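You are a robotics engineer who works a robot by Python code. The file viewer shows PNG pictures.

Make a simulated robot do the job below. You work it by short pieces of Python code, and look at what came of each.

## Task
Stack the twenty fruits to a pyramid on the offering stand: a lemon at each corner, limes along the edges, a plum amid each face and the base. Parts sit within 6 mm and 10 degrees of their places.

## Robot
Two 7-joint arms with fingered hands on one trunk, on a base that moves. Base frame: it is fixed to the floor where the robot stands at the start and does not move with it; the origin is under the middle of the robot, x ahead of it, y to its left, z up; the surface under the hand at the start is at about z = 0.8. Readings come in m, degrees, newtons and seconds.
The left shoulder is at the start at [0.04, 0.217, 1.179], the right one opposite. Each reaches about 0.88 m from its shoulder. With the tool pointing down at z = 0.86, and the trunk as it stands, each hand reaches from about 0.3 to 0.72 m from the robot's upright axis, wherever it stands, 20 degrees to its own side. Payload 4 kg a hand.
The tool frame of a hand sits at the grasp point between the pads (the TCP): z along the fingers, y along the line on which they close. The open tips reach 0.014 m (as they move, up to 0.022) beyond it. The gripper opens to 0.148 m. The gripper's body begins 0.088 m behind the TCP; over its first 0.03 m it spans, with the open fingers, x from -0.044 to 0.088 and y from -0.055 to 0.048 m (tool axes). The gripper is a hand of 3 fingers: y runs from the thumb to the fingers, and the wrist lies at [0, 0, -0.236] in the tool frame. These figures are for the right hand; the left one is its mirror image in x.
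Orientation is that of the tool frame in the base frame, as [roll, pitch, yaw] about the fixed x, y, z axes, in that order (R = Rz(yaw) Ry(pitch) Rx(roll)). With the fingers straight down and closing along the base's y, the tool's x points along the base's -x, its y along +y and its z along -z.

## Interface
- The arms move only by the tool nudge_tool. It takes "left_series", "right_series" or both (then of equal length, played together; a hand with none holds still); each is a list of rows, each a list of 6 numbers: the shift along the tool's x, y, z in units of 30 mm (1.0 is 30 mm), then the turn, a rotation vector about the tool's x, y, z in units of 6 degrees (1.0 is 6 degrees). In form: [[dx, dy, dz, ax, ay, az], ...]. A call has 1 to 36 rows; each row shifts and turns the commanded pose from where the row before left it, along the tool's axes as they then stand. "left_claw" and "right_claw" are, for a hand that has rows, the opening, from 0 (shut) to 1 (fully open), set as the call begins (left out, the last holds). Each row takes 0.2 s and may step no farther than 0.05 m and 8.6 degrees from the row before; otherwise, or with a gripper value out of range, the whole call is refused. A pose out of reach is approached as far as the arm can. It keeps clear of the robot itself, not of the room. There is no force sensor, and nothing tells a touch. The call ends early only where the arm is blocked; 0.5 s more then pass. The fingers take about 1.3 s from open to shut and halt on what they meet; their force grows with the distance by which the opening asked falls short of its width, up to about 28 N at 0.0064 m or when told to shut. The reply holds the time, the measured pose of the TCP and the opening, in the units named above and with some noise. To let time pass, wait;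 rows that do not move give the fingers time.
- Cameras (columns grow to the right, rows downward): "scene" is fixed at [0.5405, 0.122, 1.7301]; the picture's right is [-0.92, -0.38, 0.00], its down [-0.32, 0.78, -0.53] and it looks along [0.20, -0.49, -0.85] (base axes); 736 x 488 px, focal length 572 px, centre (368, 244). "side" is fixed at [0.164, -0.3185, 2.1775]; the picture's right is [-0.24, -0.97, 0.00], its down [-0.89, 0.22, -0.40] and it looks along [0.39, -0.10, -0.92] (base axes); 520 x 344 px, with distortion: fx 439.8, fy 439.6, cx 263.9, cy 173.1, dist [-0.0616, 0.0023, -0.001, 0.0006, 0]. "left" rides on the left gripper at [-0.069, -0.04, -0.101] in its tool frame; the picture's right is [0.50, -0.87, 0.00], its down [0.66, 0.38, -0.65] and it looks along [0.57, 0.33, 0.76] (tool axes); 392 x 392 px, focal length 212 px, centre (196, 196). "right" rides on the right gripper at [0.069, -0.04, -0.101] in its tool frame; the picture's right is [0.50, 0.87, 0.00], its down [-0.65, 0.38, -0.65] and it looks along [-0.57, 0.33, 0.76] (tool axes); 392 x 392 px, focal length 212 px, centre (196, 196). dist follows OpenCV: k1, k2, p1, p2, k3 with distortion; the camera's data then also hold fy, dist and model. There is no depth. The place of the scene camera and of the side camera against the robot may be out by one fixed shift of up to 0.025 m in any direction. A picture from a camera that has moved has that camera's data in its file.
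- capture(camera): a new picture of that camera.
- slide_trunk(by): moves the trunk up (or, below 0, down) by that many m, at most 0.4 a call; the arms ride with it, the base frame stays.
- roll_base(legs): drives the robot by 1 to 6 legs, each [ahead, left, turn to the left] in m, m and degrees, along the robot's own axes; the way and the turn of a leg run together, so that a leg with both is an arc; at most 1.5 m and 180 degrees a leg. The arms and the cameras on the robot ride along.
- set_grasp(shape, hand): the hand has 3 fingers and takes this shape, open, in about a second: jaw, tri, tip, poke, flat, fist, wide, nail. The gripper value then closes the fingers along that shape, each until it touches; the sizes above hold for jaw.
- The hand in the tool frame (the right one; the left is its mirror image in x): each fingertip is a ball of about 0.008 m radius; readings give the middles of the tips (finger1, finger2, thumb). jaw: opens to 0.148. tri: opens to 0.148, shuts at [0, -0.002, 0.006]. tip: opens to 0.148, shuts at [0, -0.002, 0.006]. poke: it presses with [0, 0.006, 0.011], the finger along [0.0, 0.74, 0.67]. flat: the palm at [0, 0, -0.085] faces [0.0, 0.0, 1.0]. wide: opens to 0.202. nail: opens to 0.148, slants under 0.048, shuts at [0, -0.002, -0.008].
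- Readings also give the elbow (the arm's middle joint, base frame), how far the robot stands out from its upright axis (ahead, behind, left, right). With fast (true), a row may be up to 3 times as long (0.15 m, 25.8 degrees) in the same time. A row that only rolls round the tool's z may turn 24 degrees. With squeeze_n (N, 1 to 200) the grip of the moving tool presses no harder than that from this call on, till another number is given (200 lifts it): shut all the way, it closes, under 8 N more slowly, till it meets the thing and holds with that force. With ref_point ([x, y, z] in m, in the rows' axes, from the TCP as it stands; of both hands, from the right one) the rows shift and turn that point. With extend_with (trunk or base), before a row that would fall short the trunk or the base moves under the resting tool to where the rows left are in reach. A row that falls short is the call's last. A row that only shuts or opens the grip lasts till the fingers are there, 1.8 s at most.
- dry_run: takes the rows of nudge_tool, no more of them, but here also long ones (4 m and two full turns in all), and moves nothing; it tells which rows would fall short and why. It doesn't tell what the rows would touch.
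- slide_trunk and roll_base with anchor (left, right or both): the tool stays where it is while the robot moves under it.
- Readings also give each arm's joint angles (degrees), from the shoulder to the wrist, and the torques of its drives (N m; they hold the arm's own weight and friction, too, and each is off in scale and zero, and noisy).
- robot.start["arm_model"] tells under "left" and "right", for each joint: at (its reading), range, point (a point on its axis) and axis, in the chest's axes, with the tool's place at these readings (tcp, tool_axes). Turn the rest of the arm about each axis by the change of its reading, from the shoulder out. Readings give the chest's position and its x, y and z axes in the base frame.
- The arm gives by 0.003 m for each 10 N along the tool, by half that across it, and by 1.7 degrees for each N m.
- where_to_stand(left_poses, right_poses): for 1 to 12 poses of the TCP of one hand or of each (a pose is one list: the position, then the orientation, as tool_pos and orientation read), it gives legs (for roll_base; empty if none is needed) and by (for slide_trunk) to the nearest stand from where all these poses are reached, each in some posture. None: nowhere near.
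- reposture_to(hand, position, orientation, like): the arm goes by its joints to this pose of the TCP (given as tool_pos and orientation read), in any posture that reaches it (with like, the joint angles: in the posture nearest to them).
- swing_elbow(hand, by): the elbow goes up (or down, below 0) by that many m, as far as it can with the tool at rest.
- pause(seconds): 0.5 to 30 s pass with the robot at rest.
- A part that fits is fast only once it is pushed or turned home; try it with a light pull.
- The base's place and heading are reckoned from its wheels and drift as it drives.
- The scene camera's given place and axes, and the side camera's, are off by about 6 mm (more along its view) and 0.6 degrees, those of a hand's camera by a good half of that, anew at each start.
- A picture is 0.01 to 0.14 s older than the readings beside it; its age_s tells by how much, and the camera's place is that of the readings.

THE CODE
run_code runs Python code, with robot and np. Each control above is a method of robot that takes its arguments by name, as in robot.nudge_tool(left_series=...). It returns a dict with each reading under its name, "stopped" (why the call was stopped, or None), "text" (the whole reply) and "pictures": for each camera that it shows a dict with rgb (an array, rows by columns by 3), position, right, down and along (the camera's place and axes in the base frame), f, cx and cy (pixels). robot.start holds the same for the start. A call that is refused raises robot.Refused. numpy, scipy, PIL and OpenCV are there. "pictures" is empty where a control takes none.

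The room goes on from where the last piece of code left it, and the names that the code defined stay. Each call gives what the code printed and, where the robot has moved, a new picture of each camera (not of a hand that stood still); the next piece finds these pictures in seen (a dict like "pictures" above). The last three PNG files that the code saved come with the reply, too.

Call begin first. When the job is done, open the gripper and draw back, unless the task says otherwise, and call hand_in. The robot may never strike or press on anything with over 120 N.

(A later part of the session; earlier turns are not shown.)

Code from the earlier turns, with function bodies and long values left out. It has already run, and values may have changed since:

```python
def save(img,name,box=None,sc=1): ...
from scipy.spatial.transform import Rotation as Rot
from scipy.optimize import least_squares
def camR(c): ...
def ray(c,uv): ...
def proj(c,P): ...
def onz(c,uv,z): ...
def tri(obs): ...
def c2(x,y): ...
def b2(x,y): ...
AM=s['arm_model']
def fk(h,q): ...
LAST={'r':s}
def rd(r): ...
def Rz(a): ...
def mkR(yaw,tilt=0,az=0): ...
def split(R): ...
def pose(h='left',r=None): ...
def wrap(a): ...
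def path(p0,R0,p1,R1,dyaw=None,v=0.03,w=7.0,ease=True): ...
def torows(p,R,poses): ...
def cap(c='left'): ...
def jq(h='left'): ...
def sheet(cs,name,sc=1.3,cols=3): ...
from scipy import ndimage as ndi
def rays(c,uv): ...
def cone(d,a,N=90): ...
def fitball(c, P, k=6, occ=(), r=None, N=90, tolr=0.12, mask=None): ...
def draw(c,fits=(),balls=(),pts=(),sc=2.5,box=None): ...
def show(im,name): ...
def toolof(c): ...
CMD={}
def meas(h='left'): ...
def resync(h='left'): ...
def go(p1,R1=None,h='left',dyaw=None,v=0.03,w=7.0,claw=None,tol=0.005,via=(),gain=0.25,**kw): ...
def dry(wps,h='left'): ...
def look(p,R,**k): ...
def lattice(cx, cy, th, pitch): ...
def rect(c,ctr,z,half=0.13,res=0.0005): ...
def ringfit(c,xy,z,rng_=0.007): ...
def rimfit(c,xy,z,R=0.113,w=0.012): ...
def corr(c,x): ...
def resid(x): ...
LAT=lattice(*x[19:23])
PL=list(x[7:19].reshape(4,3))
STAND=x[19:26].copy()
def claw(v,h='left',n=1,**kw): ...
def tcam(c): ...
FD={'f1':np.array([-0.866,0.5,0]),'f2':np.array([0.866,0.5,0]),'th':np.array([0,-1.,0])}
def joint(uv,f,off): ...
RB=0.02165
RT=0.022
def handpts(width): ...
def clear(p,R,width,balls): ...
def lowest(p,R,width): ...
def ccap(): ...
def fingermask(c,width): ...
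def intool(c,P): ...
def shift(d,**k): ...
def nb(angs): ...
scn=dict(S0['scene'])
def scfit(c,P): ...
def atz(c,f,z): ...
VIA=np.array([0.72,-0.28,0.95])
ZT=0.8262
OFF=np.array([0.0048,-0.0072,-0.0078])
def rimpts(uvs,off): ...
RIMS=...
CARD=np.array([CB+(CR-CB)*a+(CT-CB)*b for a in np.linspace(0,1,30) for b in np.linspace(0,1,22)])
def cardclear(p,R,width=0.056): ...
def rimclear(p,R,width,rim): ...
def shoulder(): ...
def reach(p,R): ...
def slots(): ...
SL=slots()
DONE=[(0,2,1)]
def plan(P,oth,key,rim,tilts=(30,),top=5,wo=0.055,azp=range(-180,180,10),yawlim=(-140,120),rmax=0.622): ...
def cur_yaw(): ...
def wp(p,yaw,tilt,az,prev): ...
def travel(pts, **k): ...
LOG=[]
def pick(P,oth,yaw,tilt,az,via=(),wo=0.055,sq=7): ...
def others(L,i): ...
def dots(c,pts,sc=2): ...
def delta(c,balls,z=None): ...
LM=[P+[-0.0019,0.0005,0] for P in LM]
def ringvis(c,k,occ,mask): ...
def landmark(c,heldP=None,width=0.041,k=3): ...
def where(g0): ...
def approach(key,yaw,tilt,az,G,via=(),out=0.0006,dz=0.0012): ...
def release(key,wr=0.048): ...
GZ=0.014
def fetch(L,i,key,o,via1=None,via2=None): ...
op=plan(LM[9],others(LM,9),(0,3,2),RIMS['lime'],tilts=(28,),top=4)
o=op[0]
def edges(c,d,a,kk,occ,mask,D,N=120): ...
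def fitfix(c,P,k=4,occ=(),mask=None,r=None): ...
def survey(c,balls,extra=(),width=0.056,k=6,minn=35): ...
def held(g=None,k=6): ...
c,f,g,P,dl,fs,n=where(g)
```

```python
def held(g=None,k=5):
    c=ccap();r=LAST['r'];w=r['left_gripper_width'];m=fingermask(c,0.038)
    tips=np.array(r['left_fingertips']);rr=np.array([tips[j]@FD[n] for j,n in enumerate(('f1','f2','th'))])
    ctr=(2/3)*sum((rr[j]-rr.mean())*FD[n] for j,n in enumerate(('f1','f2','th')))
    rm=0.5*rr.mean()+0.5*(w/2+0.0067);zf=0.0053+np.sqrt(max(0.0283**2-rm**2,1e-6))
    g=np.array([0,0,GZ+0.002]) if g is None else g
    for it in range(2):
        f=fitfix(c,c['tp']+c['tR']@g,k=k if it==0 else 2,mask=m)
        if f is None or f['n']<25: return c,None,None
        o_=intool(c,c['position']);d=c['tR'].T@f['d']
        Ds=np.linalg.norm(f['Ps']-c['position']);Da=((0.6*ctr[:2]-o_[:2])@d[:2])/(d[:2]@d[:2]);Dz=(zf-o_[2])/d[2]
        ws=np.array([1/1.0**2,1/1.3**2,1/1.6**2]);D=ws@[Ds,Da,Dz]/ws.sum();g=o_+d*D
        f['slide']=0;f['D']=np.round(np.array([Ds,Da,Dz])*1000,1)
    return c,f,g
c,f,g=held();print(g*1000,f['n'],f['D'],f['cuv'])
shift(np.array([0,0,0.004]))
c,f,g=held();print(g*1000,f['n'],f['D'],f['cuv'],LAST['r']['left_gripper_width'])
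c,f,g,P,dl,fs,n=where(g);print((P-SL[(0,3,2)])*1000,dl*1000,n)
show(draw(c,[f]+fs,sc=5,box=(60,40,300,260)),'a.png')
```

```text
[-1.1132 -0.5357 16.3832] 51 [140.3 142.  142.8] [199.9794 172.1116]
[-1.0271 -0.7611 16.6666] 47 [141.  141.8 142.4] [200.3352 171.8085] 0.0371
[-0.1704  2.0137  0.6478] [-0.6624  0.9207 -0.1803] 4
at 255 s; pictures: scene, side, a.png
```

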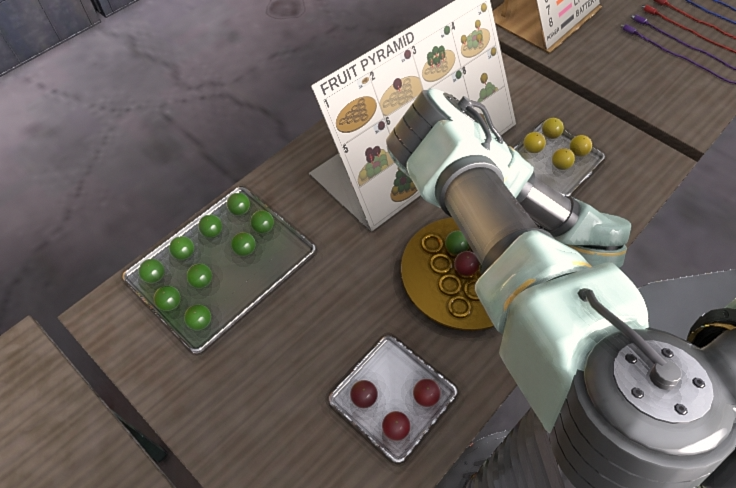

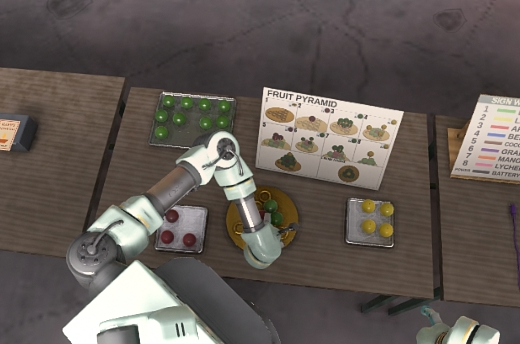

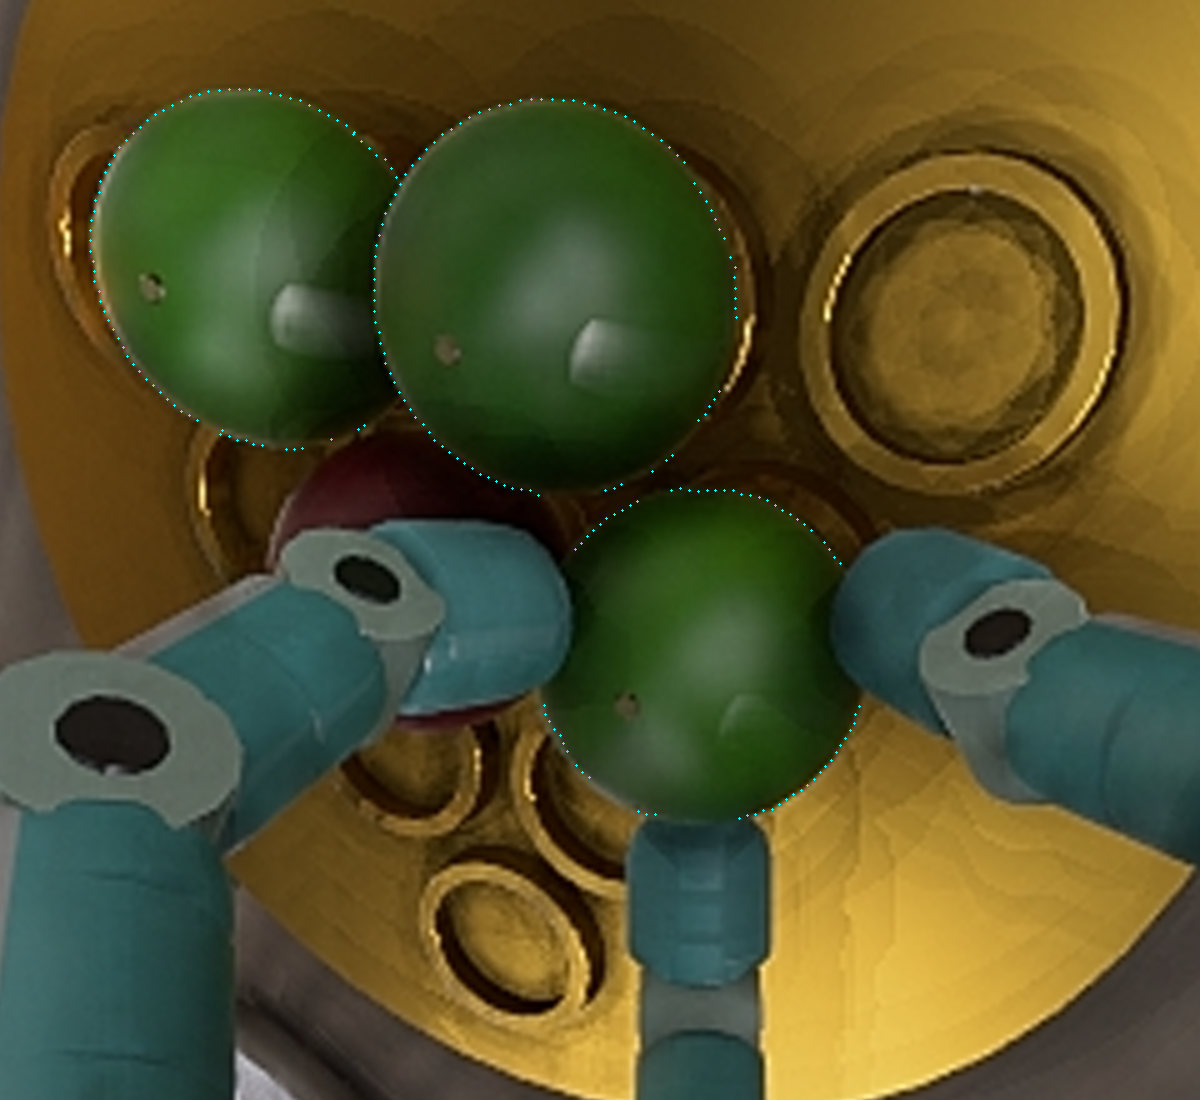

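```python
def aim(key,out=0.0006,dz=0.0012):
    T=SL[key];N=[T-SL[k] for k in DONE if k[0]==key[0] and np.linalg.norm(SL[k]-T)<0.05]
    o=np.sum(N,0) if N else np.zeros(3);o=o/np.linalg.norm(o) if N else o
    return T+o*out+[0,0,dz],o
def settle(key,G,**k):
    A,o_=aim(key,**k)
    for it in range(6):
        c,f,g,P,dl,fs,n=where(G);e=P-A;print(' at',np.round(e*1000,1),'lm',np.round(dl*1000,1),n,'g',np.round(g*1000,1),f and f['D'])
        if (np.linalg.norm(e[:2])<0.0009 and -0.0010<e[2]<0.0008) or it==5: break
        shift(-e*0.7)
    LOG[:]=[draw(c,[f]+fs,sc=2)];sheet(LOG,'a.png',1,1)
    return e
def approach(key,yaw,tilt,az,G,via=()):
    R=mkR(yaw,tilt,az);A,o_=aim(key);up=np.array([0,0,1.])+0.2*o_
    travel(list(via)+[(A-R@G+up*0.06,yaw,tilt,az),(A-R@G+up*0.025,yaw,tilt,az)],v=0.025)
    t=dry([(A-R@G,R)])
    if not t.startswith('every row'): raise RuntimeError(t)
    c,f,G,P,dl,fs,n=where(G);print('high',np.round(G*1000,1),f and f['D'],'lm',np.round(dl*1000,1),n)
    go(A-R@G+up*0.005,R,v=0.008)
    c,f,G,P,dl,fs,n=where(G);e=P-(A+up*0.005);print('near',np.round(e*1000,1),'lm',np.round(dl*1000,1),n)
    shift(-up*0.0045-e*0.6)
    return settle(key,G)
settle((0,3,2),g)
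release((0,3,2))
GZ=0.0135
op=plan(LM[8],others(LM,8),(0,1,0),RIMS['lime'],tilts=(28,),top=4)
for o in op: print(o)
```

```text
at [ 0.4  1.8 -0.5] lm [-0.7  0.9 -0.2] 4 g [-1.  -0.8 16.6] [140.9 141.8 142.4]
 at [-0.4 -0.1  0.2] lm [ 0.6 -0.2  0.1] 4 g [-1.1 -0.8 16.4] [140.6 141.8 142.2]
released 0.0482 [-0.201  -0.7426  0.    ]
after {(0, 2, 1): [0.4, 0.4], (0, 2, 2): [0.2, 0.2], (0, 1, 1): [0.2, -0.2], (0, 3, 2): [-0.2, -0.6]}
{'tilt': 28, 'rel': 90, 'ya': 80, 'aa': -10, 'ca': 9.0, 'ra': np.float64(0.525), 'yb': -50, 'ab': -140, 'cb': np.float64(4.2)}
{'tilt': 28, 'rel': 100, 'ya': 90, 'aa': -10, 'ca': 9.0, 'ra': np.float64(0.525), 'yb': -55, 'ab': -155, 'cb': np.float64(3.7)}
{'tilt': 28, 'rel': 80, 'ya': 80, 'aa': 0, 'ca': 9.0, 'ra': np.float64(0.527), 'yb': -45, 'ab': -125, 'cb': np.float64(3.5)}
{'tilt': 28, 'rel': -150, 'ya': -140, 'aa': 10, 'ca': np.float64(8.2), 'ra': np.float64(0.533), 'yb': 70, 'ab': -140, 'cb': np.float64(4.2)}
at 261 s; pictures: scene, left, side, a.png
```

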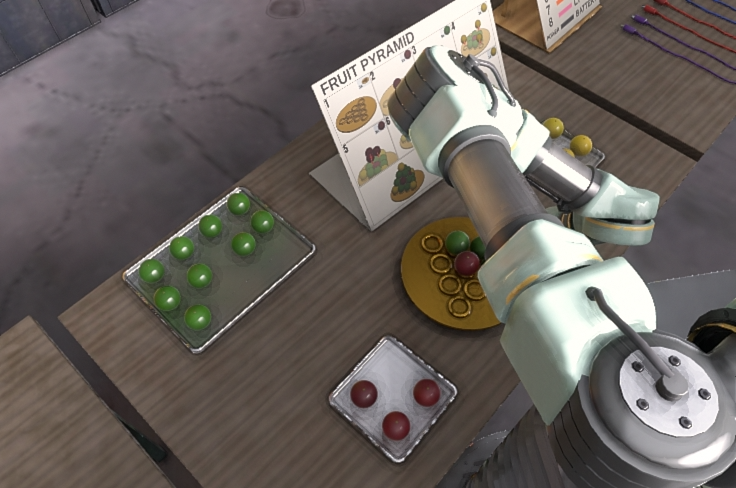

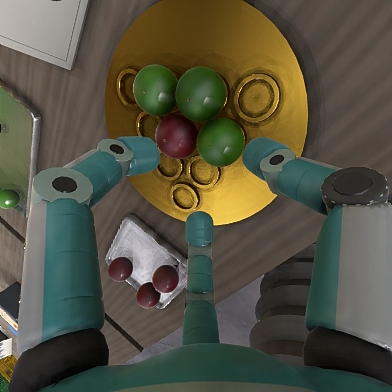

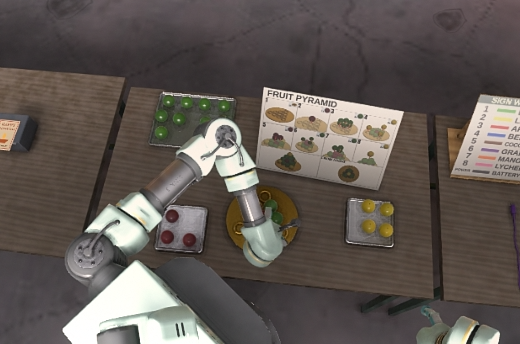

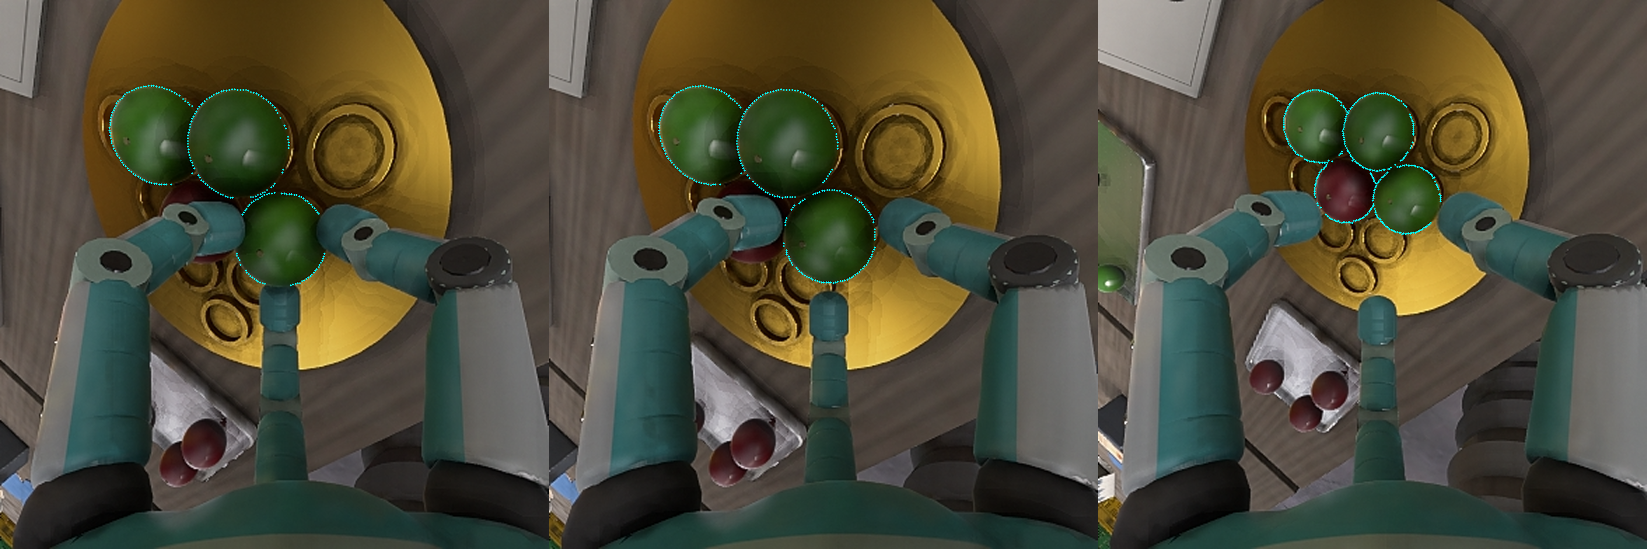

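```python
def ok(e): return np.linalg.norm(e[:2])<0.0015 and -0.0015<e[2]<0.0015
o=op[0]
G,e=fetch(LM,8,(0,1,0),o);print(jq())
if ok(e): release((0,1,0))
op=plan(LM[5],others(LM,5),(0,3,1),RIMS['lime'],tilts=(28,),top=4)
for o in op: print(o)
```

```text
hover [ 0.711  -0.0098  0.    ] 84 dz by size 0.1
before close [-0.5408  0.8947  0.7057] 0
held [ 0.7155  0.0418 15.1157] 0.0385 0
high [-0.3 -0.6 14.6] [138.9 141.  142.5] lm [-0.2 -0.5  0.3] 3
near [-0.5 -0.4 -0. ] lm [-1.   0.6  0.7] 4
 at [0.  0.2 0.8] lm [0.1 0.2 0. ] 4 g [-0.4 -0.5 14.7] [139.  141.1 142.5]
[65.5, 50.8, -102.3, 95.6, -100.1, 45.0, -57.2]
released 0.0482 [-0.1912  0.1952  0.    ]
after {(0, 2, 1): [-0.2, -0.0], (0, 2, 2): [0.8, 0.4], (0, 1, 1): [0.4, -0.1], (0, 1, 0): [-0.6, 0.0]}
{'tilt': 28, 'rel': 90, 'ya': 70, 'aa': -20, 'ca': 9.0, 'ra': np.float64(0.572), 'yb': 10, 'ab': -80, 'cb': np.float64(4.2)}
{'tilt': 28, 'rel': -30, 'ya': -50, 'aa': -20, 'ca': 9.0, 'ra': np.float64(0.572), 'yb': -110, 'ab': -80, 'cb': np.float64(4.2)}
{'tilt': 28, 'rel': 100, 'ya': 70, 'aa': -30, 'ca': 9.0, 'ra': np.float64(0.575), 'yb': 5, 'ab': -95, 'cb': np.float64(3.7)}
{'tilt': 28, 'rel': 80, 'ya': 70, 'aa': -10, 'ca': 9.0, 'ra': np.float64(0.572), 'yb': 15, 'ab': -65, 'cb': np.float64(3.5)}
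at 291 s; pictures: scene, left, side, a.png
```

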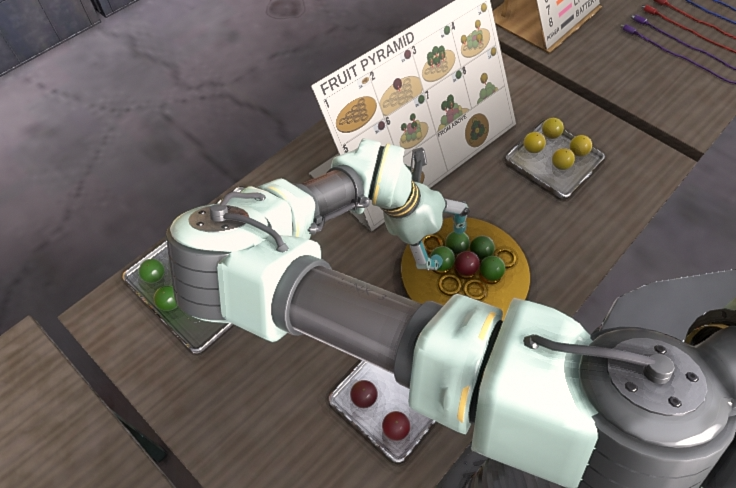

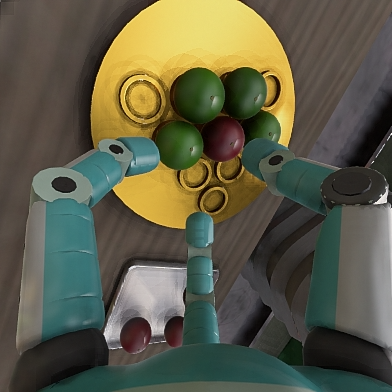

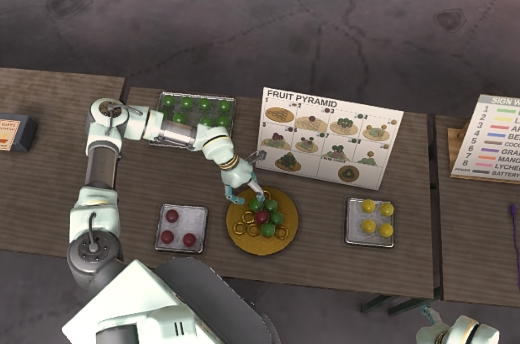

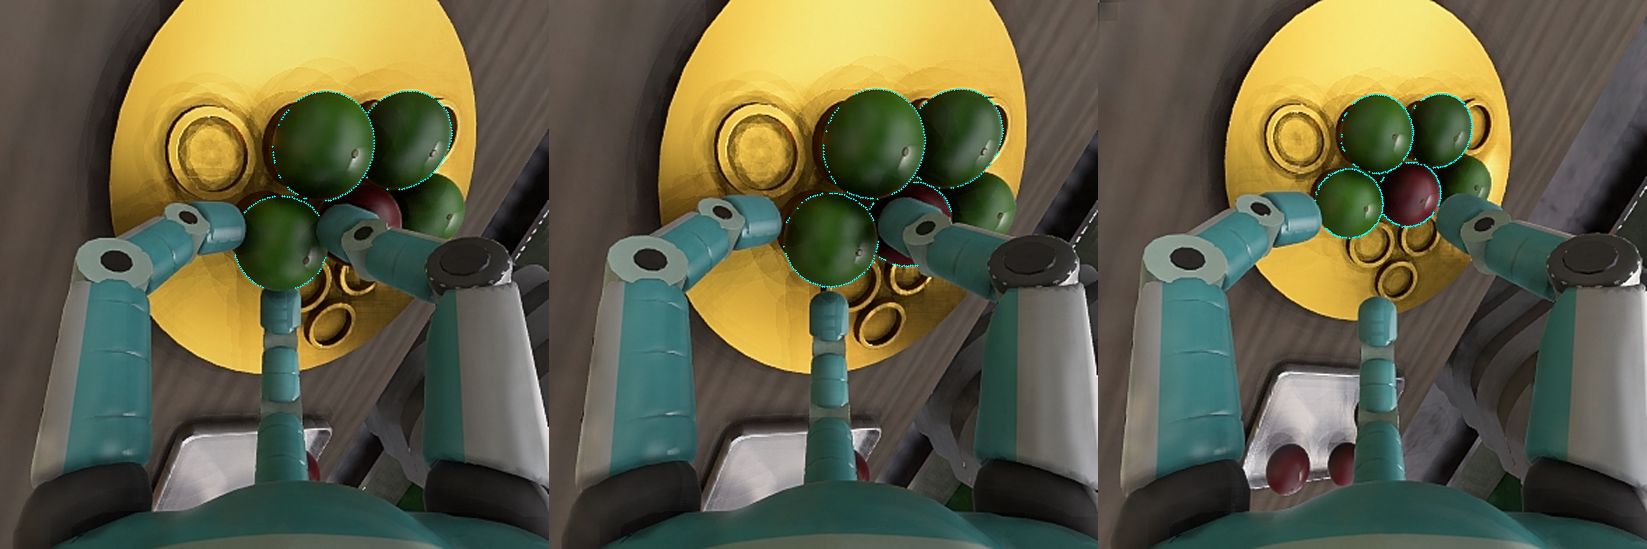

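```python
o=op[0]
print(dry([(VIA,mkR(10,10,-20)),(LM[5]+[0,0,0.02],mkR(o['ya'],28,o['aa'])),(VIA,mkR(40,5,-20)),(SL[(0,3,1)]+[0,0,0.07],mkR(o['yb'],28,o['ab'])),(SL[(0,3,1)]+[0,0,0.01],mkR(o['yb'],28,o['ab']))]))
G,e=fetch(LM,5,(0,3,1),o);print(jq())
if ok(e): release((0,3,1))
for i in (6,7,4):
    op=plan(LM[i],others(LM,i),(0,2,0),RIMS['lime'],tilts=(35,),top=3)
    for o in op: print(i,o)
```

```text
left hand would fall short: row 14, 15 (row 14: joint 5 at its end (1 is at the shoulder); short by 0.06 m and 11.0 degrees; another posture of the arm reaches the last pose; with extend_with the robot looks for a place from which the rows are in reach)
left fingertips at the last pose, as now bent (base frame): [[0.578, -0.369, 0.843], [0.517, -0.379, 0.843], [0.556, -0.421, 0.868]]
hover [ 0.1764 -0.3539  0.    ] 86 dz by size 0.1
before close [-0.2968  0.3007  0.2422] 1
held [ 2.1882 -0.5609 15.6433] 0.0385 0
Traceback (most recent call last):
  File "code39", line 4, in <module>
    G,e=fetch(LM,5,(0,3,1),o);print(jq())
        ~~~~~^^^^^^^^^^^^^^^^
  File "code32", line 8, in fetch
    e=approach(key,o['yb'],o['tilt'],o['ab'],G,via=v2)
  File "code37", line 16, in approach
    travel(list(via)+[(A-R@G+up*0.06,yaw,tilt,az),(A-R@G+up*0.025,yaw,tilt,az)],v=0.025)
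    ~~~~~~^^^^^^^^^^^^^^^^^^^^^^^^^^^^^^^^^^^^^^^^^^^^^^^^^^^^^^^^^^^^^^^^^^^^^^^^^^^^^^
  File "code26", line 9, in travel
    if not t.startswith('every row'): raise RuntimeError(t)
                                      ^^^^^^^^^^^^^^^^^^^^^
RuntimeError: left hand would fall short: row 5, 6 (row 5: joint 5 at its end (1 is at the shoulder); short by 0.063 m and 12.0 degrees; another posture of the arm reaches the last pose; with extend_with the robot looks for a place from which the rows are in reach)
left fingertips at the last pose, as now bent (base frame): [[0.569, -0.364, 0.876], [0.525, -0.37, 0.876], [0.555, -0.401, 0.895]]
at 306 s; pictures: scene, left, side, a.png
```

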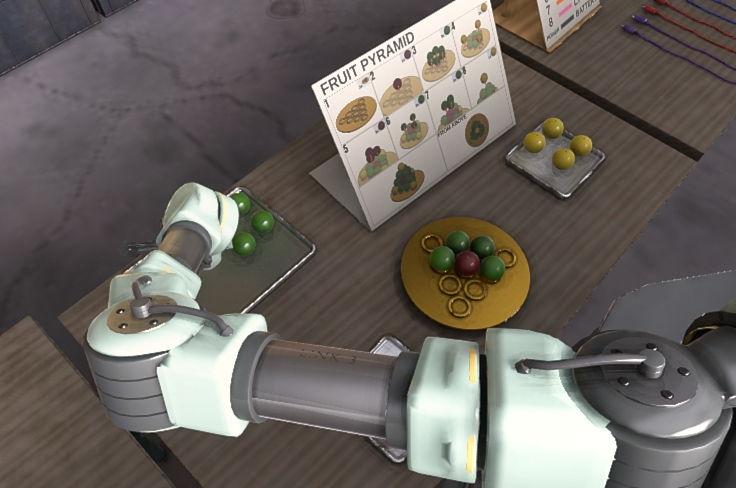

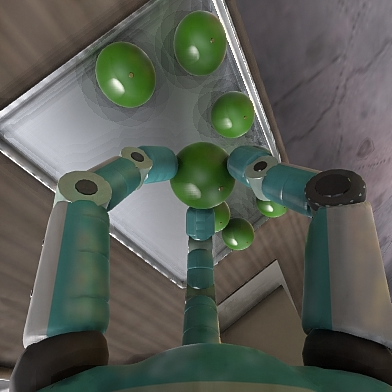

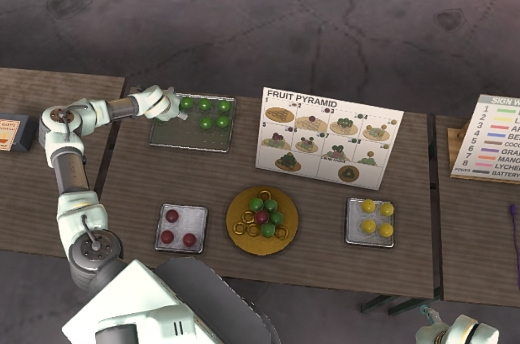

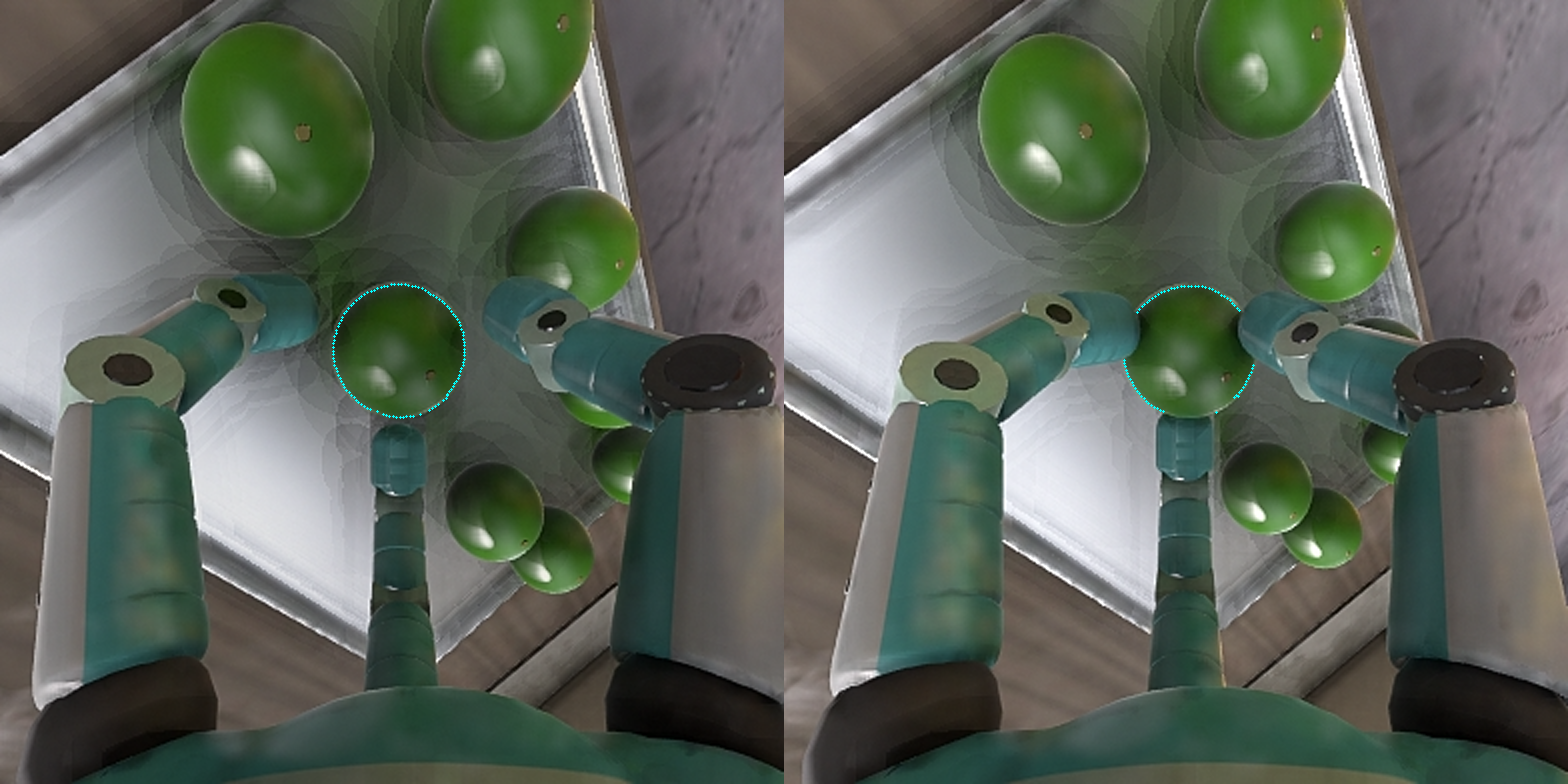

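```python
RNG=np.array(AM['left']['range'],float)
def chest(dz=0,dxy=(0,0),dyaw=0):
    r=LAST['r'];return np.array(r['chest position'])+[dxy[0],dxy[1],dz],Rz(dyaw)@np.array(r['chest axes']).T
def ik(p,R,q0,ch,elbow=None,n=60):
    cp,cR=ch;pt=cR.T@(p-cp);Rt=cR.T@R;q=np.array(q0,float)
    for it in range(n):
        pf,Rf,pts,axs=fk('left',q)
        e=np.r_[pt-pf,Rot.from_matrix(Rt@Rf.T).as_rotvec()*0.3]
        J=np.vstack([np.cross(axs,pf-pts).T,axs.T*0.3])
        if elbow is not None:
            Je=np.r_[np.cross(axs[:3],pts[3]-pts[:3])[:,2],0,0,0,0];J=np.vstack([J,Je]);e=np.r_[e,elbow-pts[3][2]]
        if np.linalg.norm(e)<1e-4: break
        dq=J.T@np.linalg.solve(J@J.T+1e-4*np.eye(len(e)),e);dq*=min(1,0.3/abs(dq).max());q+=np.degrees(dq)
    return q,np.linalg.norm(e),cR@pts[3]+cp
def sweep(p,R,ch,q0=(75,35,-110,110,-140,90,0)):
    for ez in (-0.25,-0.2,-0.15,-0.1,-0.05,0,0.05,0.1,0.15,0.2):
        q,e,el=ik(p,R,q0,ch,ez)
        if e<1e-3: print('  ',ez,np.round(q),'ok' if ((q>RNG[:,0]+2)&(q<RNG[:,1]-2)).all() else '--',el)
R=mkR(10,28,-80);p=SL[(0,3,1)]-R@[0,0,0.0155]
for dz in (0,-0.07,-0.14):
    print('dz',dz);sweep(p,R,chest(dz))
```

```text
dz 0
   -0.25 [  26.   43.  -67.  126. -187.   90.   24.] -- [ 0.6876 -0.041   1.0712]
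   -0.2 [  43.   46.  -89.  126. -185.   84.   42.] -- [ 0.7254 -0.0792  1.121 ]
   -0.15 [  60.   43. -111.  126. -185.   78.   59.] -- [ 0.7451 -0.1263  1.1709]
   -0.1 [  74.   37. -131.  126. -187.   72.   79.] -- [ 0.746  -0.1825  1.2207]
   -0.05 [  86.   25. -149.  126. -191.   68.  101.] -- [ 0.7209 -0.2514  1.2706]
   0 [  94.   -2. -176.  126. -205.   68.  145.] -- [ 0.6049 -0.3644  1.3206]
dz -0.07
   -0.25 [  27.   42.  -56.  136. -188.  109.   12.] -- [ 0.6876 -0.0509  1.0012]
   -0.2 [  41.   46.  -75.  136. -183.  100.   29.] -- [ 0.7259 -0.0733  1.051 ]
   -0.15 [  56.   47.  -94.  136. -180.   92.   44.] -- [ 0.7499 -0.1027  1.1009]
   -0.1 [  71.   45. -113.  136. -179.   84.   59.] -- [ 0.761  -0.1385  1.1508]
   -0.05 [  84.   39. -130.  136. -180.   77.   75.] -- [ 0.7582 -0.1809  1.2007]
   0 [  94.   30. -145.  136. -183.   71.   94.] -- [ 0.7374 -0.2321  1.2506]
   0.05 [ 102.   15. -161.  136. -192.   66.  120.] -- [ 0.6817 -0.3003  1.3006]
dz -0.14
   -0.25 [  31.   37.  -46.  143. -193.  132.   -2.] -- [ 0.6851 -0.0839  0.9311]
   -0.2 [  42.   44.  -61.  143. -182.  119.   16.] -- [ 0.724  -0.0905  0.981 ]
   -0.15 [  55.   47.  -77.  143. -176.  108.   31.] -- [ 0.7498 -0.1035  1.0309]
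   -0.1 [  68.   48.  -94.  143. -172.   99.   45.] -- [ 0.7651 -0.1215  1.0809]
   -0.05 [  81.   46. -110.  143. -170.   90.   58.] -- [ 0.7704 -0.1445  1.1308]
   0 [  93.   41. -125.  143. -169.   81.   71.] -- [ 0.7653 -0.1725  1.1807]
   0.05 [ 103.   34. -139.  143. -172.   72.   87.] -- [ 0.7473 -0.2067  1.2307]
   0.1 [ 111.   24. -153.  143. -178.   64.  106.] -- [ 0.7096 -0.2506  1.2807]
   0.15 [ 118.    2. -171.  143. -197.   59.  143.] -- [ 0.6083 -0.3253  1.3307]
at 306 s; pictures: none, as the robot has not moved
```

```python
print('flipped');sweep(p,R,chest(0),q0=(75,35,-110,120,-50,-80,60))
R2=mkR(-20,35,-110);p2=SL[(0,2,0)]-R2@[0,0,0.0155]
print('last lime (2,0), normal');sweep(p2,R2,chest(0));print(' low');sweep(p2,R2,chest(-0.12))
for dxy in ((-0.093,0.036),(0.036,0.093),(0.054,0.14)):
    print('moved',dxy);sweep(p,R,chest(-0.14,dxy));print(' last');sweep(p2,R2,chest(-0.14,dxy))
nbs=[SL[k] for k in DONE]
for key in ((0,3,1),(0,2,0)):
  for az in range(-140,-9,10):
    print(key,az,[round(clear(SL[key]+[0,0,0.001]-mkR(az+rel,28,az)@[0,0,0.0155],mkR(az+rel,28,az),0.047,nbs)*1000,1) for rel in (70,80,90,100,110)])
```

```text
-88.  115. -150.   40.    8.] ok [ 0.7532 -0.017   1.1711]
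   -0.1 [  67.   56. -118.  115. -164.   30.   36.] -- [ 0.7726 -0.0635  1.2209]
   -0.05 [  84.   47. -145.  115. -195.   27.   81.] -- [ 0.7741 -0.1301  1.2708]
   0 [  95.   22. -175.  115. -237.   47.  133.] -- [ 0.719  -0.2605  1.3206]
 low
   -0.25 [  13.   45.  -21.  131. -152.   96.  -35.] ok [0.6808 0.0133 0.9514]
   -0.2 [  21.   55.  -36.  131. -146.   81.  -22.] ok [0.7198 0.0193 1.0013]
   -0.15 [  35.   62.  -55.  131. -142.   69.  -10.] ok [0.7489 0.0141 1.0512]
   -0.1 [  54.   65.  -80.  131. -141.   57.    2.] ok [ 0.7699 -0.0004  1.1011]
   -0.05 [  77.   65. -108.  131. -143.   46.   16.] ok [ 0.7829 -0.0237  1.151 ]
   0 [  95.   59. -133.  131. -151.   35.   35.] ok [ 0.7872 -0.0569  1.2009]
   0.05 [ 108.   50. -152.  131. -172.   28.   66.] -- [ 0.7798 -0.1034  1.2508]
   0.1 [ 115.   36. -169.  131. -212.   30.  113.] -- [ 0.75   -0.1751  1.3007]
moved (-0.093, 0.036)
   -0.25 [  28.   38.  -29.  127. -180.  122.  -16.] -- [ 0.5934 -0.0363  0.9311]
   -0.2 [  37.   46.  -44.  127. -168.  108.    2.] -- [ 0.6336 -0.0271  0.9811]
   -0.15 [  49.   52.  -61.  127. -161.   96.   15.] ok [ 0.6612 -0.0277  1.031 ]
   -0.1 [  63.   55.  -80.  127. -156.   85.   28.] ok [ 0.6791 -0.0357  1.0809]
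   -0.05 [  79.   55. -100.  127. -152.   74.   39.] ok [ 0.6886 -0.0504  1.1309]
   0 [  93.   52. -119.  127. -151.   64.   52.] ok [ 0.6893 -0.0718  1.1808]
   0.05 [ 105.   46. -137.  127. -153.   53.   67.] ok [ 0.6799 -0.1011  1.2308]
   0.1 [ 114.   37. -152.  127. -159.   43.   88.] -- [ 0.656  -0.1416  1.2807]
   0.15 [ 120.   21. -169.  127. -183.   35.  127.] -- [ 0.6    -0.2071  1.3307]
 last
   -0.25 [  22.   40.  -12.  113. -149.  106.  -56.] ok [0.5943 0.0026 0.9312]
   -0.2 [  27.   51.  -26.  113. -136.   88.  -43.] ok [0.6319 0.0254 0.9812]
   -0.15 [  37.   59.  -44.  113. -127.   74.  -33.] ok [0.6586 0.0336 1.0312]
   -0.1 [  53.   64.  -67.  113. -119.   60.  -25.] ok [0.6774 0.0312 1.0811]
   -0.05 [  74.   66.  -95.  113. -113.   47.  -18.] ok [0.6894 0.0194 1.131 ]
   0 [  95.   63. -122.  113. -106.   33.  -11.] ok [ 0.6942 -0.002   1.181 ]
   0.05 [ 109.   56. -145.  113. -101.   18.   -2.] ok [ 0.6903 -0.0352  1.2309]
moved (0.036, 0.093)
   -0.25 [  40.   24.  -53.  128. -197.  133.   -3.] -- [ 0.6883 -0.0868  0.931 ]
   -0.2 [  51.   29.  -67.  128. -183.  120.   17.] -- [ 0.7284 -0.0956  0.9808]
   -0.15 [  61.   32.  -80.  128. -174.  109.   32.] -- [ 0.7531 -0.1079  1.0308]
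   -0.1 [  72.   32.  -93.  128. -167.   98.   46.] -- [ 0.766  -0.123   1.0807]
   -0.05 [  82.   31. -106.  128. -162.   88.   58.] ok [ 0.7683 -0.1405  1.1307]
   0 [  92.   27. -118.  128. -159.   78.   71.] ok [ 0.7599 -0.1605  1.1806]
   0.05 [ 101.   22. -130.  128. -157.   68.   85.] ok [ 0.739  -0.1833  1.2306]
   0.1 [ 110.   13. -142.  128. -159.   57.  102.] ok [ 0.7003 -0.2102  1.2806]
   0.15 [ 118.   -1. -157.  128. -170.   44.  133.] -- [ 0.6215 -0.2464  1.3307]
 last
   -0.25 [  32.   35.  -36.  123. -160.  102.  -29.] ok [ 0.7189 -0.0043  0.9311]
   -0.2 [  41.   43.  -52.  123. -151.   87.  -15.] ok [ 0.7595 -0.0006  0.981 ]
   -0.15 [  53.   48.  -69.  123. -146.   75.   -2.] ok [ 0.7866 -0.0056  1.0309]
   -0.1 [  67.   49.  -87.  123. -142.   63.    9.] ok [ 0.8033 -0.0174  1.0809]
   -0.05 [  80.   49. -105.  123. -141.   52.   21.] ok [ 0.8106 -0.0351  1.1308]
   0 [  93.   45. -122.  123. -144.   41.   36.] ok [ 0.808  -0.0592  1.1807]
   0.05 [ 104.   38. -138.  123. -154.   31.   58.] ok [ 0.7935 -0.091   1.2307]
   0.1 [ 112.   28. -153.  123. -181.   25.   96.] -- [ 0.7605 -0.1346  1.2806]
   0.15 [ 119.    3. -177.  123. -236.   40.  159.] -- [ 0.6541 -0.2255  1.3306]
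moved (0.054, 0.14)
   -0.25 [  42.   16.  -54.  119. -198.  132.   -4.] -- [ 0.6788 -0.0791  0.9309]
   -0.2 [  53.   22.  -67.  119. -183.  119.   16.] -- [ 0.7217 -0.0883  0.9808]
   -0.15 [  63.   25.  -80.  119. -173.  108.   31.] -- [ 0.7472 -0.1001  1.0307]
   -0.1 [  73.   25.  -92.  119. -164.   97.   44.] -- [ 0.76   -0.1139  1.0807]
   -0.05 [  83.   24. -104.  119. -158.   86.   57.] ok [ 0.7619 -0.1294  1.1306]
   0 [  92.   21. -116.  119. -153.   76.   69.] ok [ 0.7527 -0.1465  1.1806]
   0.05 [ 101.   16. -127.  119. -150.   64.   82.] ok [ 0.7306 -0.1655  1.2306]
   0.1 [ 109.    8. -140.  119. -150.   52.  100.] ok [ 0.6902 -0.1873  1.2806]
   0.15 [ 118.   -7. -155.  119. -161.   36.  133.] -- [ 0.6067 -0.2156  1.3308]
 last
   -0.25 [  37.   28.  -41.  116. -163.  102.  -29.] -- [ 0.7228 -0.0056  0.931 ]
   -0.2 [  47.   36.  -56.  116. -153.   88.  -13.] ok [ 0.7655 -0.0036  0.9809]
   -0.15 [  58.   40.  -72.  116. -146.   75.   -1.] ok [ 0.7926 -0.0093  1.0308]
   -0.1 [  70.   42.  -88.  116. -142.   63.   11.] ok [ 0.8082 -0.0209  1.0808]
   -0.05 [  81.   41. -105.  116. -139.   52.   23.] ok [ 0.8135 -0.0375  1.1307]
   0 [  93.   37. -120.  116. -140.   41.   37.] ok [ 0.8083 -0.0594  1.1807]
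   0.05 [ 102.   31. -135.  116. -148.   30.   58.] ok [ 0.7902 -0.0878  1.2306]
   0.1 [ 111.   21. -150.  116. -175.   22.   98.] -- [ 0.752  -0.1263  1.2806]
(0, 3, 1) -140 [np.float64(-13.5), np.float64(-10.2), np.float64(-5.8), np.float64(-0.7), np.float64(0.7)]
(0, 3, 1) -130 [np.float64(-8.5), np.float64(-4.5), np.float64(0.2), np.float64(1.8), np.float64(0.9)]
(0, 3, 1) -120 [np.float64(-3.0), np.float64(1.4), np.float64(2.4), np.float64(1.7), np.float64(2.1)]
(0, 3, 1) -110 [np.float64(2.7), np.float64(2.5), np.float64(1.9), np.float64(2.5), np.float64(4.2)]
(0, 3, 1) -100 [np.float64(2.0), np.float64(1.7), np.float64(2.4), np.float64(4.3), np.float64(3.1)]
(0, 3, 1) -90 [np.float64(0.9), np.float64(1.8), np.float64(3.8), np.float64(4.7), np.float64(1.4)]
(0, 3, 1) -80 [np.float64(0.7), np.float64(2.9), np.float64(5.8), np.float64(2.8), np.float64(0.7)]
(0, 3, 1) -70 [np.float64(1.5), np.float64(4.8), np.float64(3.7), np.float64(1.8), np.float64(0.9)]
(0, 3, 1) -60 [np.float64(3.2), np.float64(4.1), np.float64(2.4), np.float64(1.7), np.float64(2.1)]
(0, 3, 1) -50 [np.float64(4.1), np.float64(2.5), np.float64(1.9), np.float64(2.5), np.float64(2.3)]
(0, 3, 1) -40 [np.float64(2.0), np.float64(1.7), np.float64(2.4), np.float64(1.0), np.float64(-3.4)]
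(0, 3, 1) -30 [np.float64(0.9), np.float64(1.8), np.float64(-0.2), np.float64(-4.9), np.float64(-8.9)]
(0, 3, 1) -20 [np.float64(0.7), np.float64(-1.1), np.float64(-6.2), np.float64(-10.6), np.float64(-13.8)]
(0, 3, 1) -10 [np.float64(-1.8), np.float64(-7.1), np.float64(-12.0), np.float64(-15.7), np.float64(-17.2)]
(0, 2, 0) -140 [np.float64(-13.5), np.float64(-10.2), np.float64(-5.8), np.float64(-0.7), np.float64(0.7)]
(0, 2, 0) -130 [np.float64(-8.5), np.float64(-4.5), np.float64(0.2), np.float64(1.8), np.float64(0.9)]
(0, 2, 0) -120 [np.float64(-3.0), np.float64(1.4), np.float64(2.4), np.float64(1.7), np.float64(2.1)]
(0, 2, 0) -110 [np.float64(2.7), np.float64(2.5), np.float64(1.9), np.float64(2.5), np.float64(4.2)]
(0, 2, 0) -100 [np.float64(2.0), np.float64(1.7), np.float64(2.4), np.float64(4.3), np.float64(3.1)]
(0, 2, 0) -90 [np.float64(0.9), np.float64(1.8), np.float64(3.8), np.float64(4.7), np.float64(1.4)]
(0, 2, 0) -80 [np.float64(0.7), np.float64(2.9), np.float64(5.8), np.float64(2.8), np.float64(0.7)]
(0, 2, 0) -70 [np.float64(1.5), np.float64(4.8), np.float64(3.7), np.float64(1.8), np.float64(0.9)]
(0, 2, 0) -60 [np.float64(3.2), np.float64(4.1), np.float64(2.4), np.float64(1.7), np.float64(2.1)]
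(0, 2, 0) -50 [np.float64(4.1), np.float64(2.5), np.float64(1.9), np.float64(2.5), np.float64(2.3)]
(0, 2, 0) -40 [np.float64(2.0), np.float64(1.7), np.float64(2.4), np.float64(1.0), np.float64(-3.4)]
(0, 2, 0) -30 [np.float64(0.9), np.float64(1.8), np.float64(-0.2), np.float64(-4.9), np.float64(-8.9)]
(0, 2, 0) -20 [np.float64(0.7), np.float64(-1.1), np.float64(-6.2), np.float64(-10.6), np.float64(-13.8)]
(0, 2, 0) -10 [np.float64(-1.8), np.float64(-7.1), np.float64(-12.0), np.float64(-15.7), np.float64(-17.2)]
at 306 s; pictures: none, as the robot has not moved
```

```python
def drive(dx,dy,turn=0):
    th=np.radians(LAST['r']['robot x, y, heading'][2]);d=np.array([dx,dy])
    legs=[[float(d@[np.cos(th),np.sin(th)]),float(d@[-np.sin(th),np.cos(th)]),0]]
    if turn: legs.append([0,0,turn])
    r=rd(robot.roll_base(legs=legs));r=rd(robot.pause(seconds=1.0));resync();print('base',r['robot x, y, heading'],'hand',CMD['left'][0])
def trunk(by):
    r=rd(robot.slide_trunk(by=by,anchor='left'));r=rd(robot.pause(seconds=0.5));resync();print('chest',r['chest position'],jq())
def moveworld(t,dth,ctr):
    global CARD
    M=Rz(dth);f=lambda P:(np.asarray(P)-ctr)@M.T+ctr+t
    for k in SL: SL[k]=f(SL[k])
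    for k in LAT: LAT[k]=f(np.r_[LAT[k],0.83])[:2]
    for L in (LM,PL,LE):
        for i,P in enumerate(L):
            if P is not None: L[i]=f(P)
    for k in RIMS: RIMS[k]=f(RIMS[k])
    CARD=f(CARD)
def register(cs,G=None,k=8,apply=True,width=0.056):
    A=[];B=[];ims=[]
    for c in cs:
        ex=[] if G is None else [c['tp']+c['tR']@G];w=width if G is None else 0.039
        Bl=[SL[q] for q in DONE];fs=survey(c,Bl,ex,w,k=k,minn=45);m=fingermask(c,w)
        for P,f in zip(Bl,fs):
            if f: A.append(P);B.append(atz(c,f,P[2]))
        for q in LAT:
            if (0,)+q not in DONE and ringvis(c,q,Bl+ex,m):
                p,s_=ringfit(c,LAT[q],STAND[4],0.001*k)
                if p is not None and s_>3: A.append(np.r_[LAT[q],STAND[4]]);B.append(np.r_[p,STAND[4]])
        ims.append(draw(c,fs,sc=2))
    A=np.array(A);B=np.array(B);ctr=SL[(0,2,1)].copy()
    fun=lambda x:np.r_[(((A-ctr)@Rz(x[2]).T+ctr+[x[0],x[1],0]-B)[:,:2]/0.0006).ravel(),x[2]/0.4]
    so=least_squares(fun,np.r_[np.median(B-A,0)[:2],0],loss='cauchy',x_scale=[1e-3,1e-3,1]);x=so.x
    print('register',len(A),np.round(x[:2]*1000,1),round(x[2],2),'res mm',np.round(np.linalg.norm(so.fun[:-1].reshape(-1,2),axis=1)*0.6,1))
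    if apply: moveworld(np.r_[x[:2],0],x[2],ctr)
    sheet(ims,'b.png',1,len(ims));return x
LE=[np.r_[scfit(scn,onz(scn,uv,0.838))[:2]+OFF[:2],ZT] for uv in [(535,142),(553,128),(564,159),(582,145)]];print(np.array(LE))
PL[1]=None;LM[5]=None
c,f,G=held();print(G,f['D'])
travel([(VIA+[0.05,0,0],40,10,-40)])
trunk(-0.14)
drive(-0.093,0.036)
travel([(SL[(0,2,1)]+[0,0.01,0.10],20,15,-100)]);rd(robot.pause(seconds=0.5));c1=ccap()
travel([(SL[(0,2,1)]+[-0.01,0.02,0.09],10,28,-80)]);rd(robot.pause(seconds=0.5));c2_=ccap()
register([c1,c2_],G);print(jq())
```

```text
[[ 0.5344 -0.7657  0.8262]
 [ 0.5083 -0.8193  0.8262]
 [ 0.4696 -0.7436  0.8262]
 [ 0.4438 -0.7939  0.8262]]
[ 0.0016 -0.0008  0.015 ] [141.2 140.5 143.6]
chest [0.2181, -0.1368, 1.1856] [97.8, 74.0, -99.3, 121.3, -129.2, 99.7, 24.7]
base [0.121, -0.0962, -57.2] hand [ 0.6763 -0.242   0.9504]
register 7 [0.3 0. ] 0.42 res mm [0.5 0.3 0.5 0.3 0.1 1.9 1.7]
[86.2, 56.2, -94.0, 125.1, -139.9, 78.8, 29.3]
at 321 s; pictures: scene, right, left, side, b.png
```

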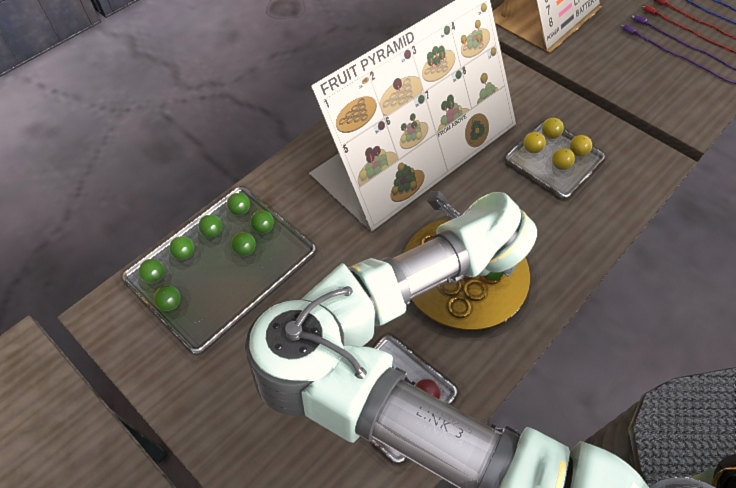

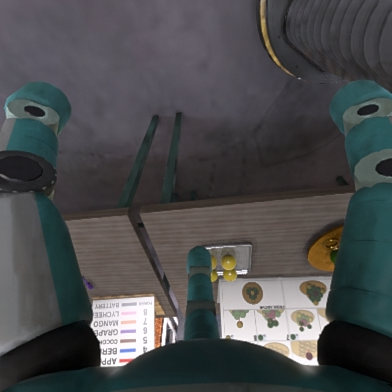

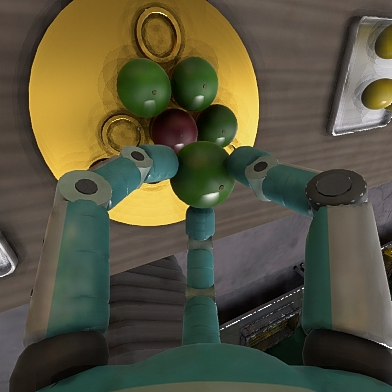

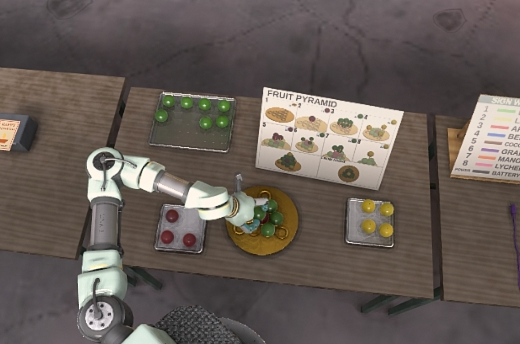

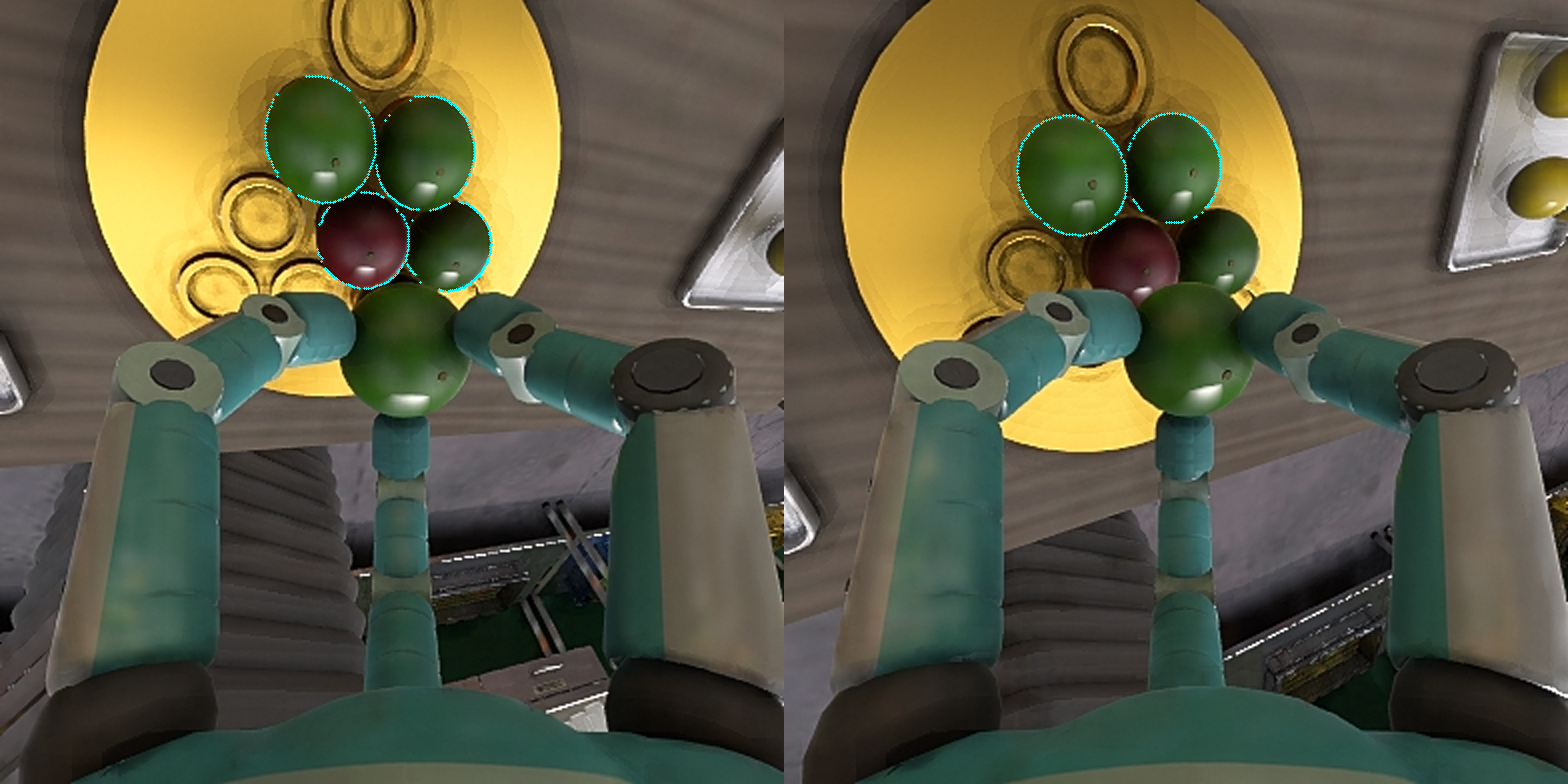

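```python
moveworld(np.zeros(3),-0.42,SL[(0,2,1)].copy())
e=approach((0,3,1),10,28,-80,G);print(jq())
if ok(e): release((0,3,1))
```

```text
high [ 0.9 -1.4 14.8] [140.2 140.7 142.3] lm [ 0.1 -0.7  0.5] 5
near [ 0.2 -0.3 -0.8] lm [0.3 0.1 0.3] 5
 at [-0.3  0.5  0.6] lm [ 0.1 -0.5  0.7] 4 g [ 0.9 -1.1 14.9] [140.3 140.7 142.9]
[75.6, 56.5, -96.1, 127.9, -152.5, 75.5, 36.6]
released 0.0494 [-0.0231  0.0949  0.    ]
after {(0, 2, 1): [-0.1, -0.0], (0, 2, 2): [0.6, 0.7], (0, 1, 1): [0.5, -0.5], (0, 3, 2): [0.2, -0.1], (0, 1, 0): [-0.3, 0.1], (0, 3, 1): [-0.3, -0.1]}
at 330 s; pictures: scene, left, side, a.png
```

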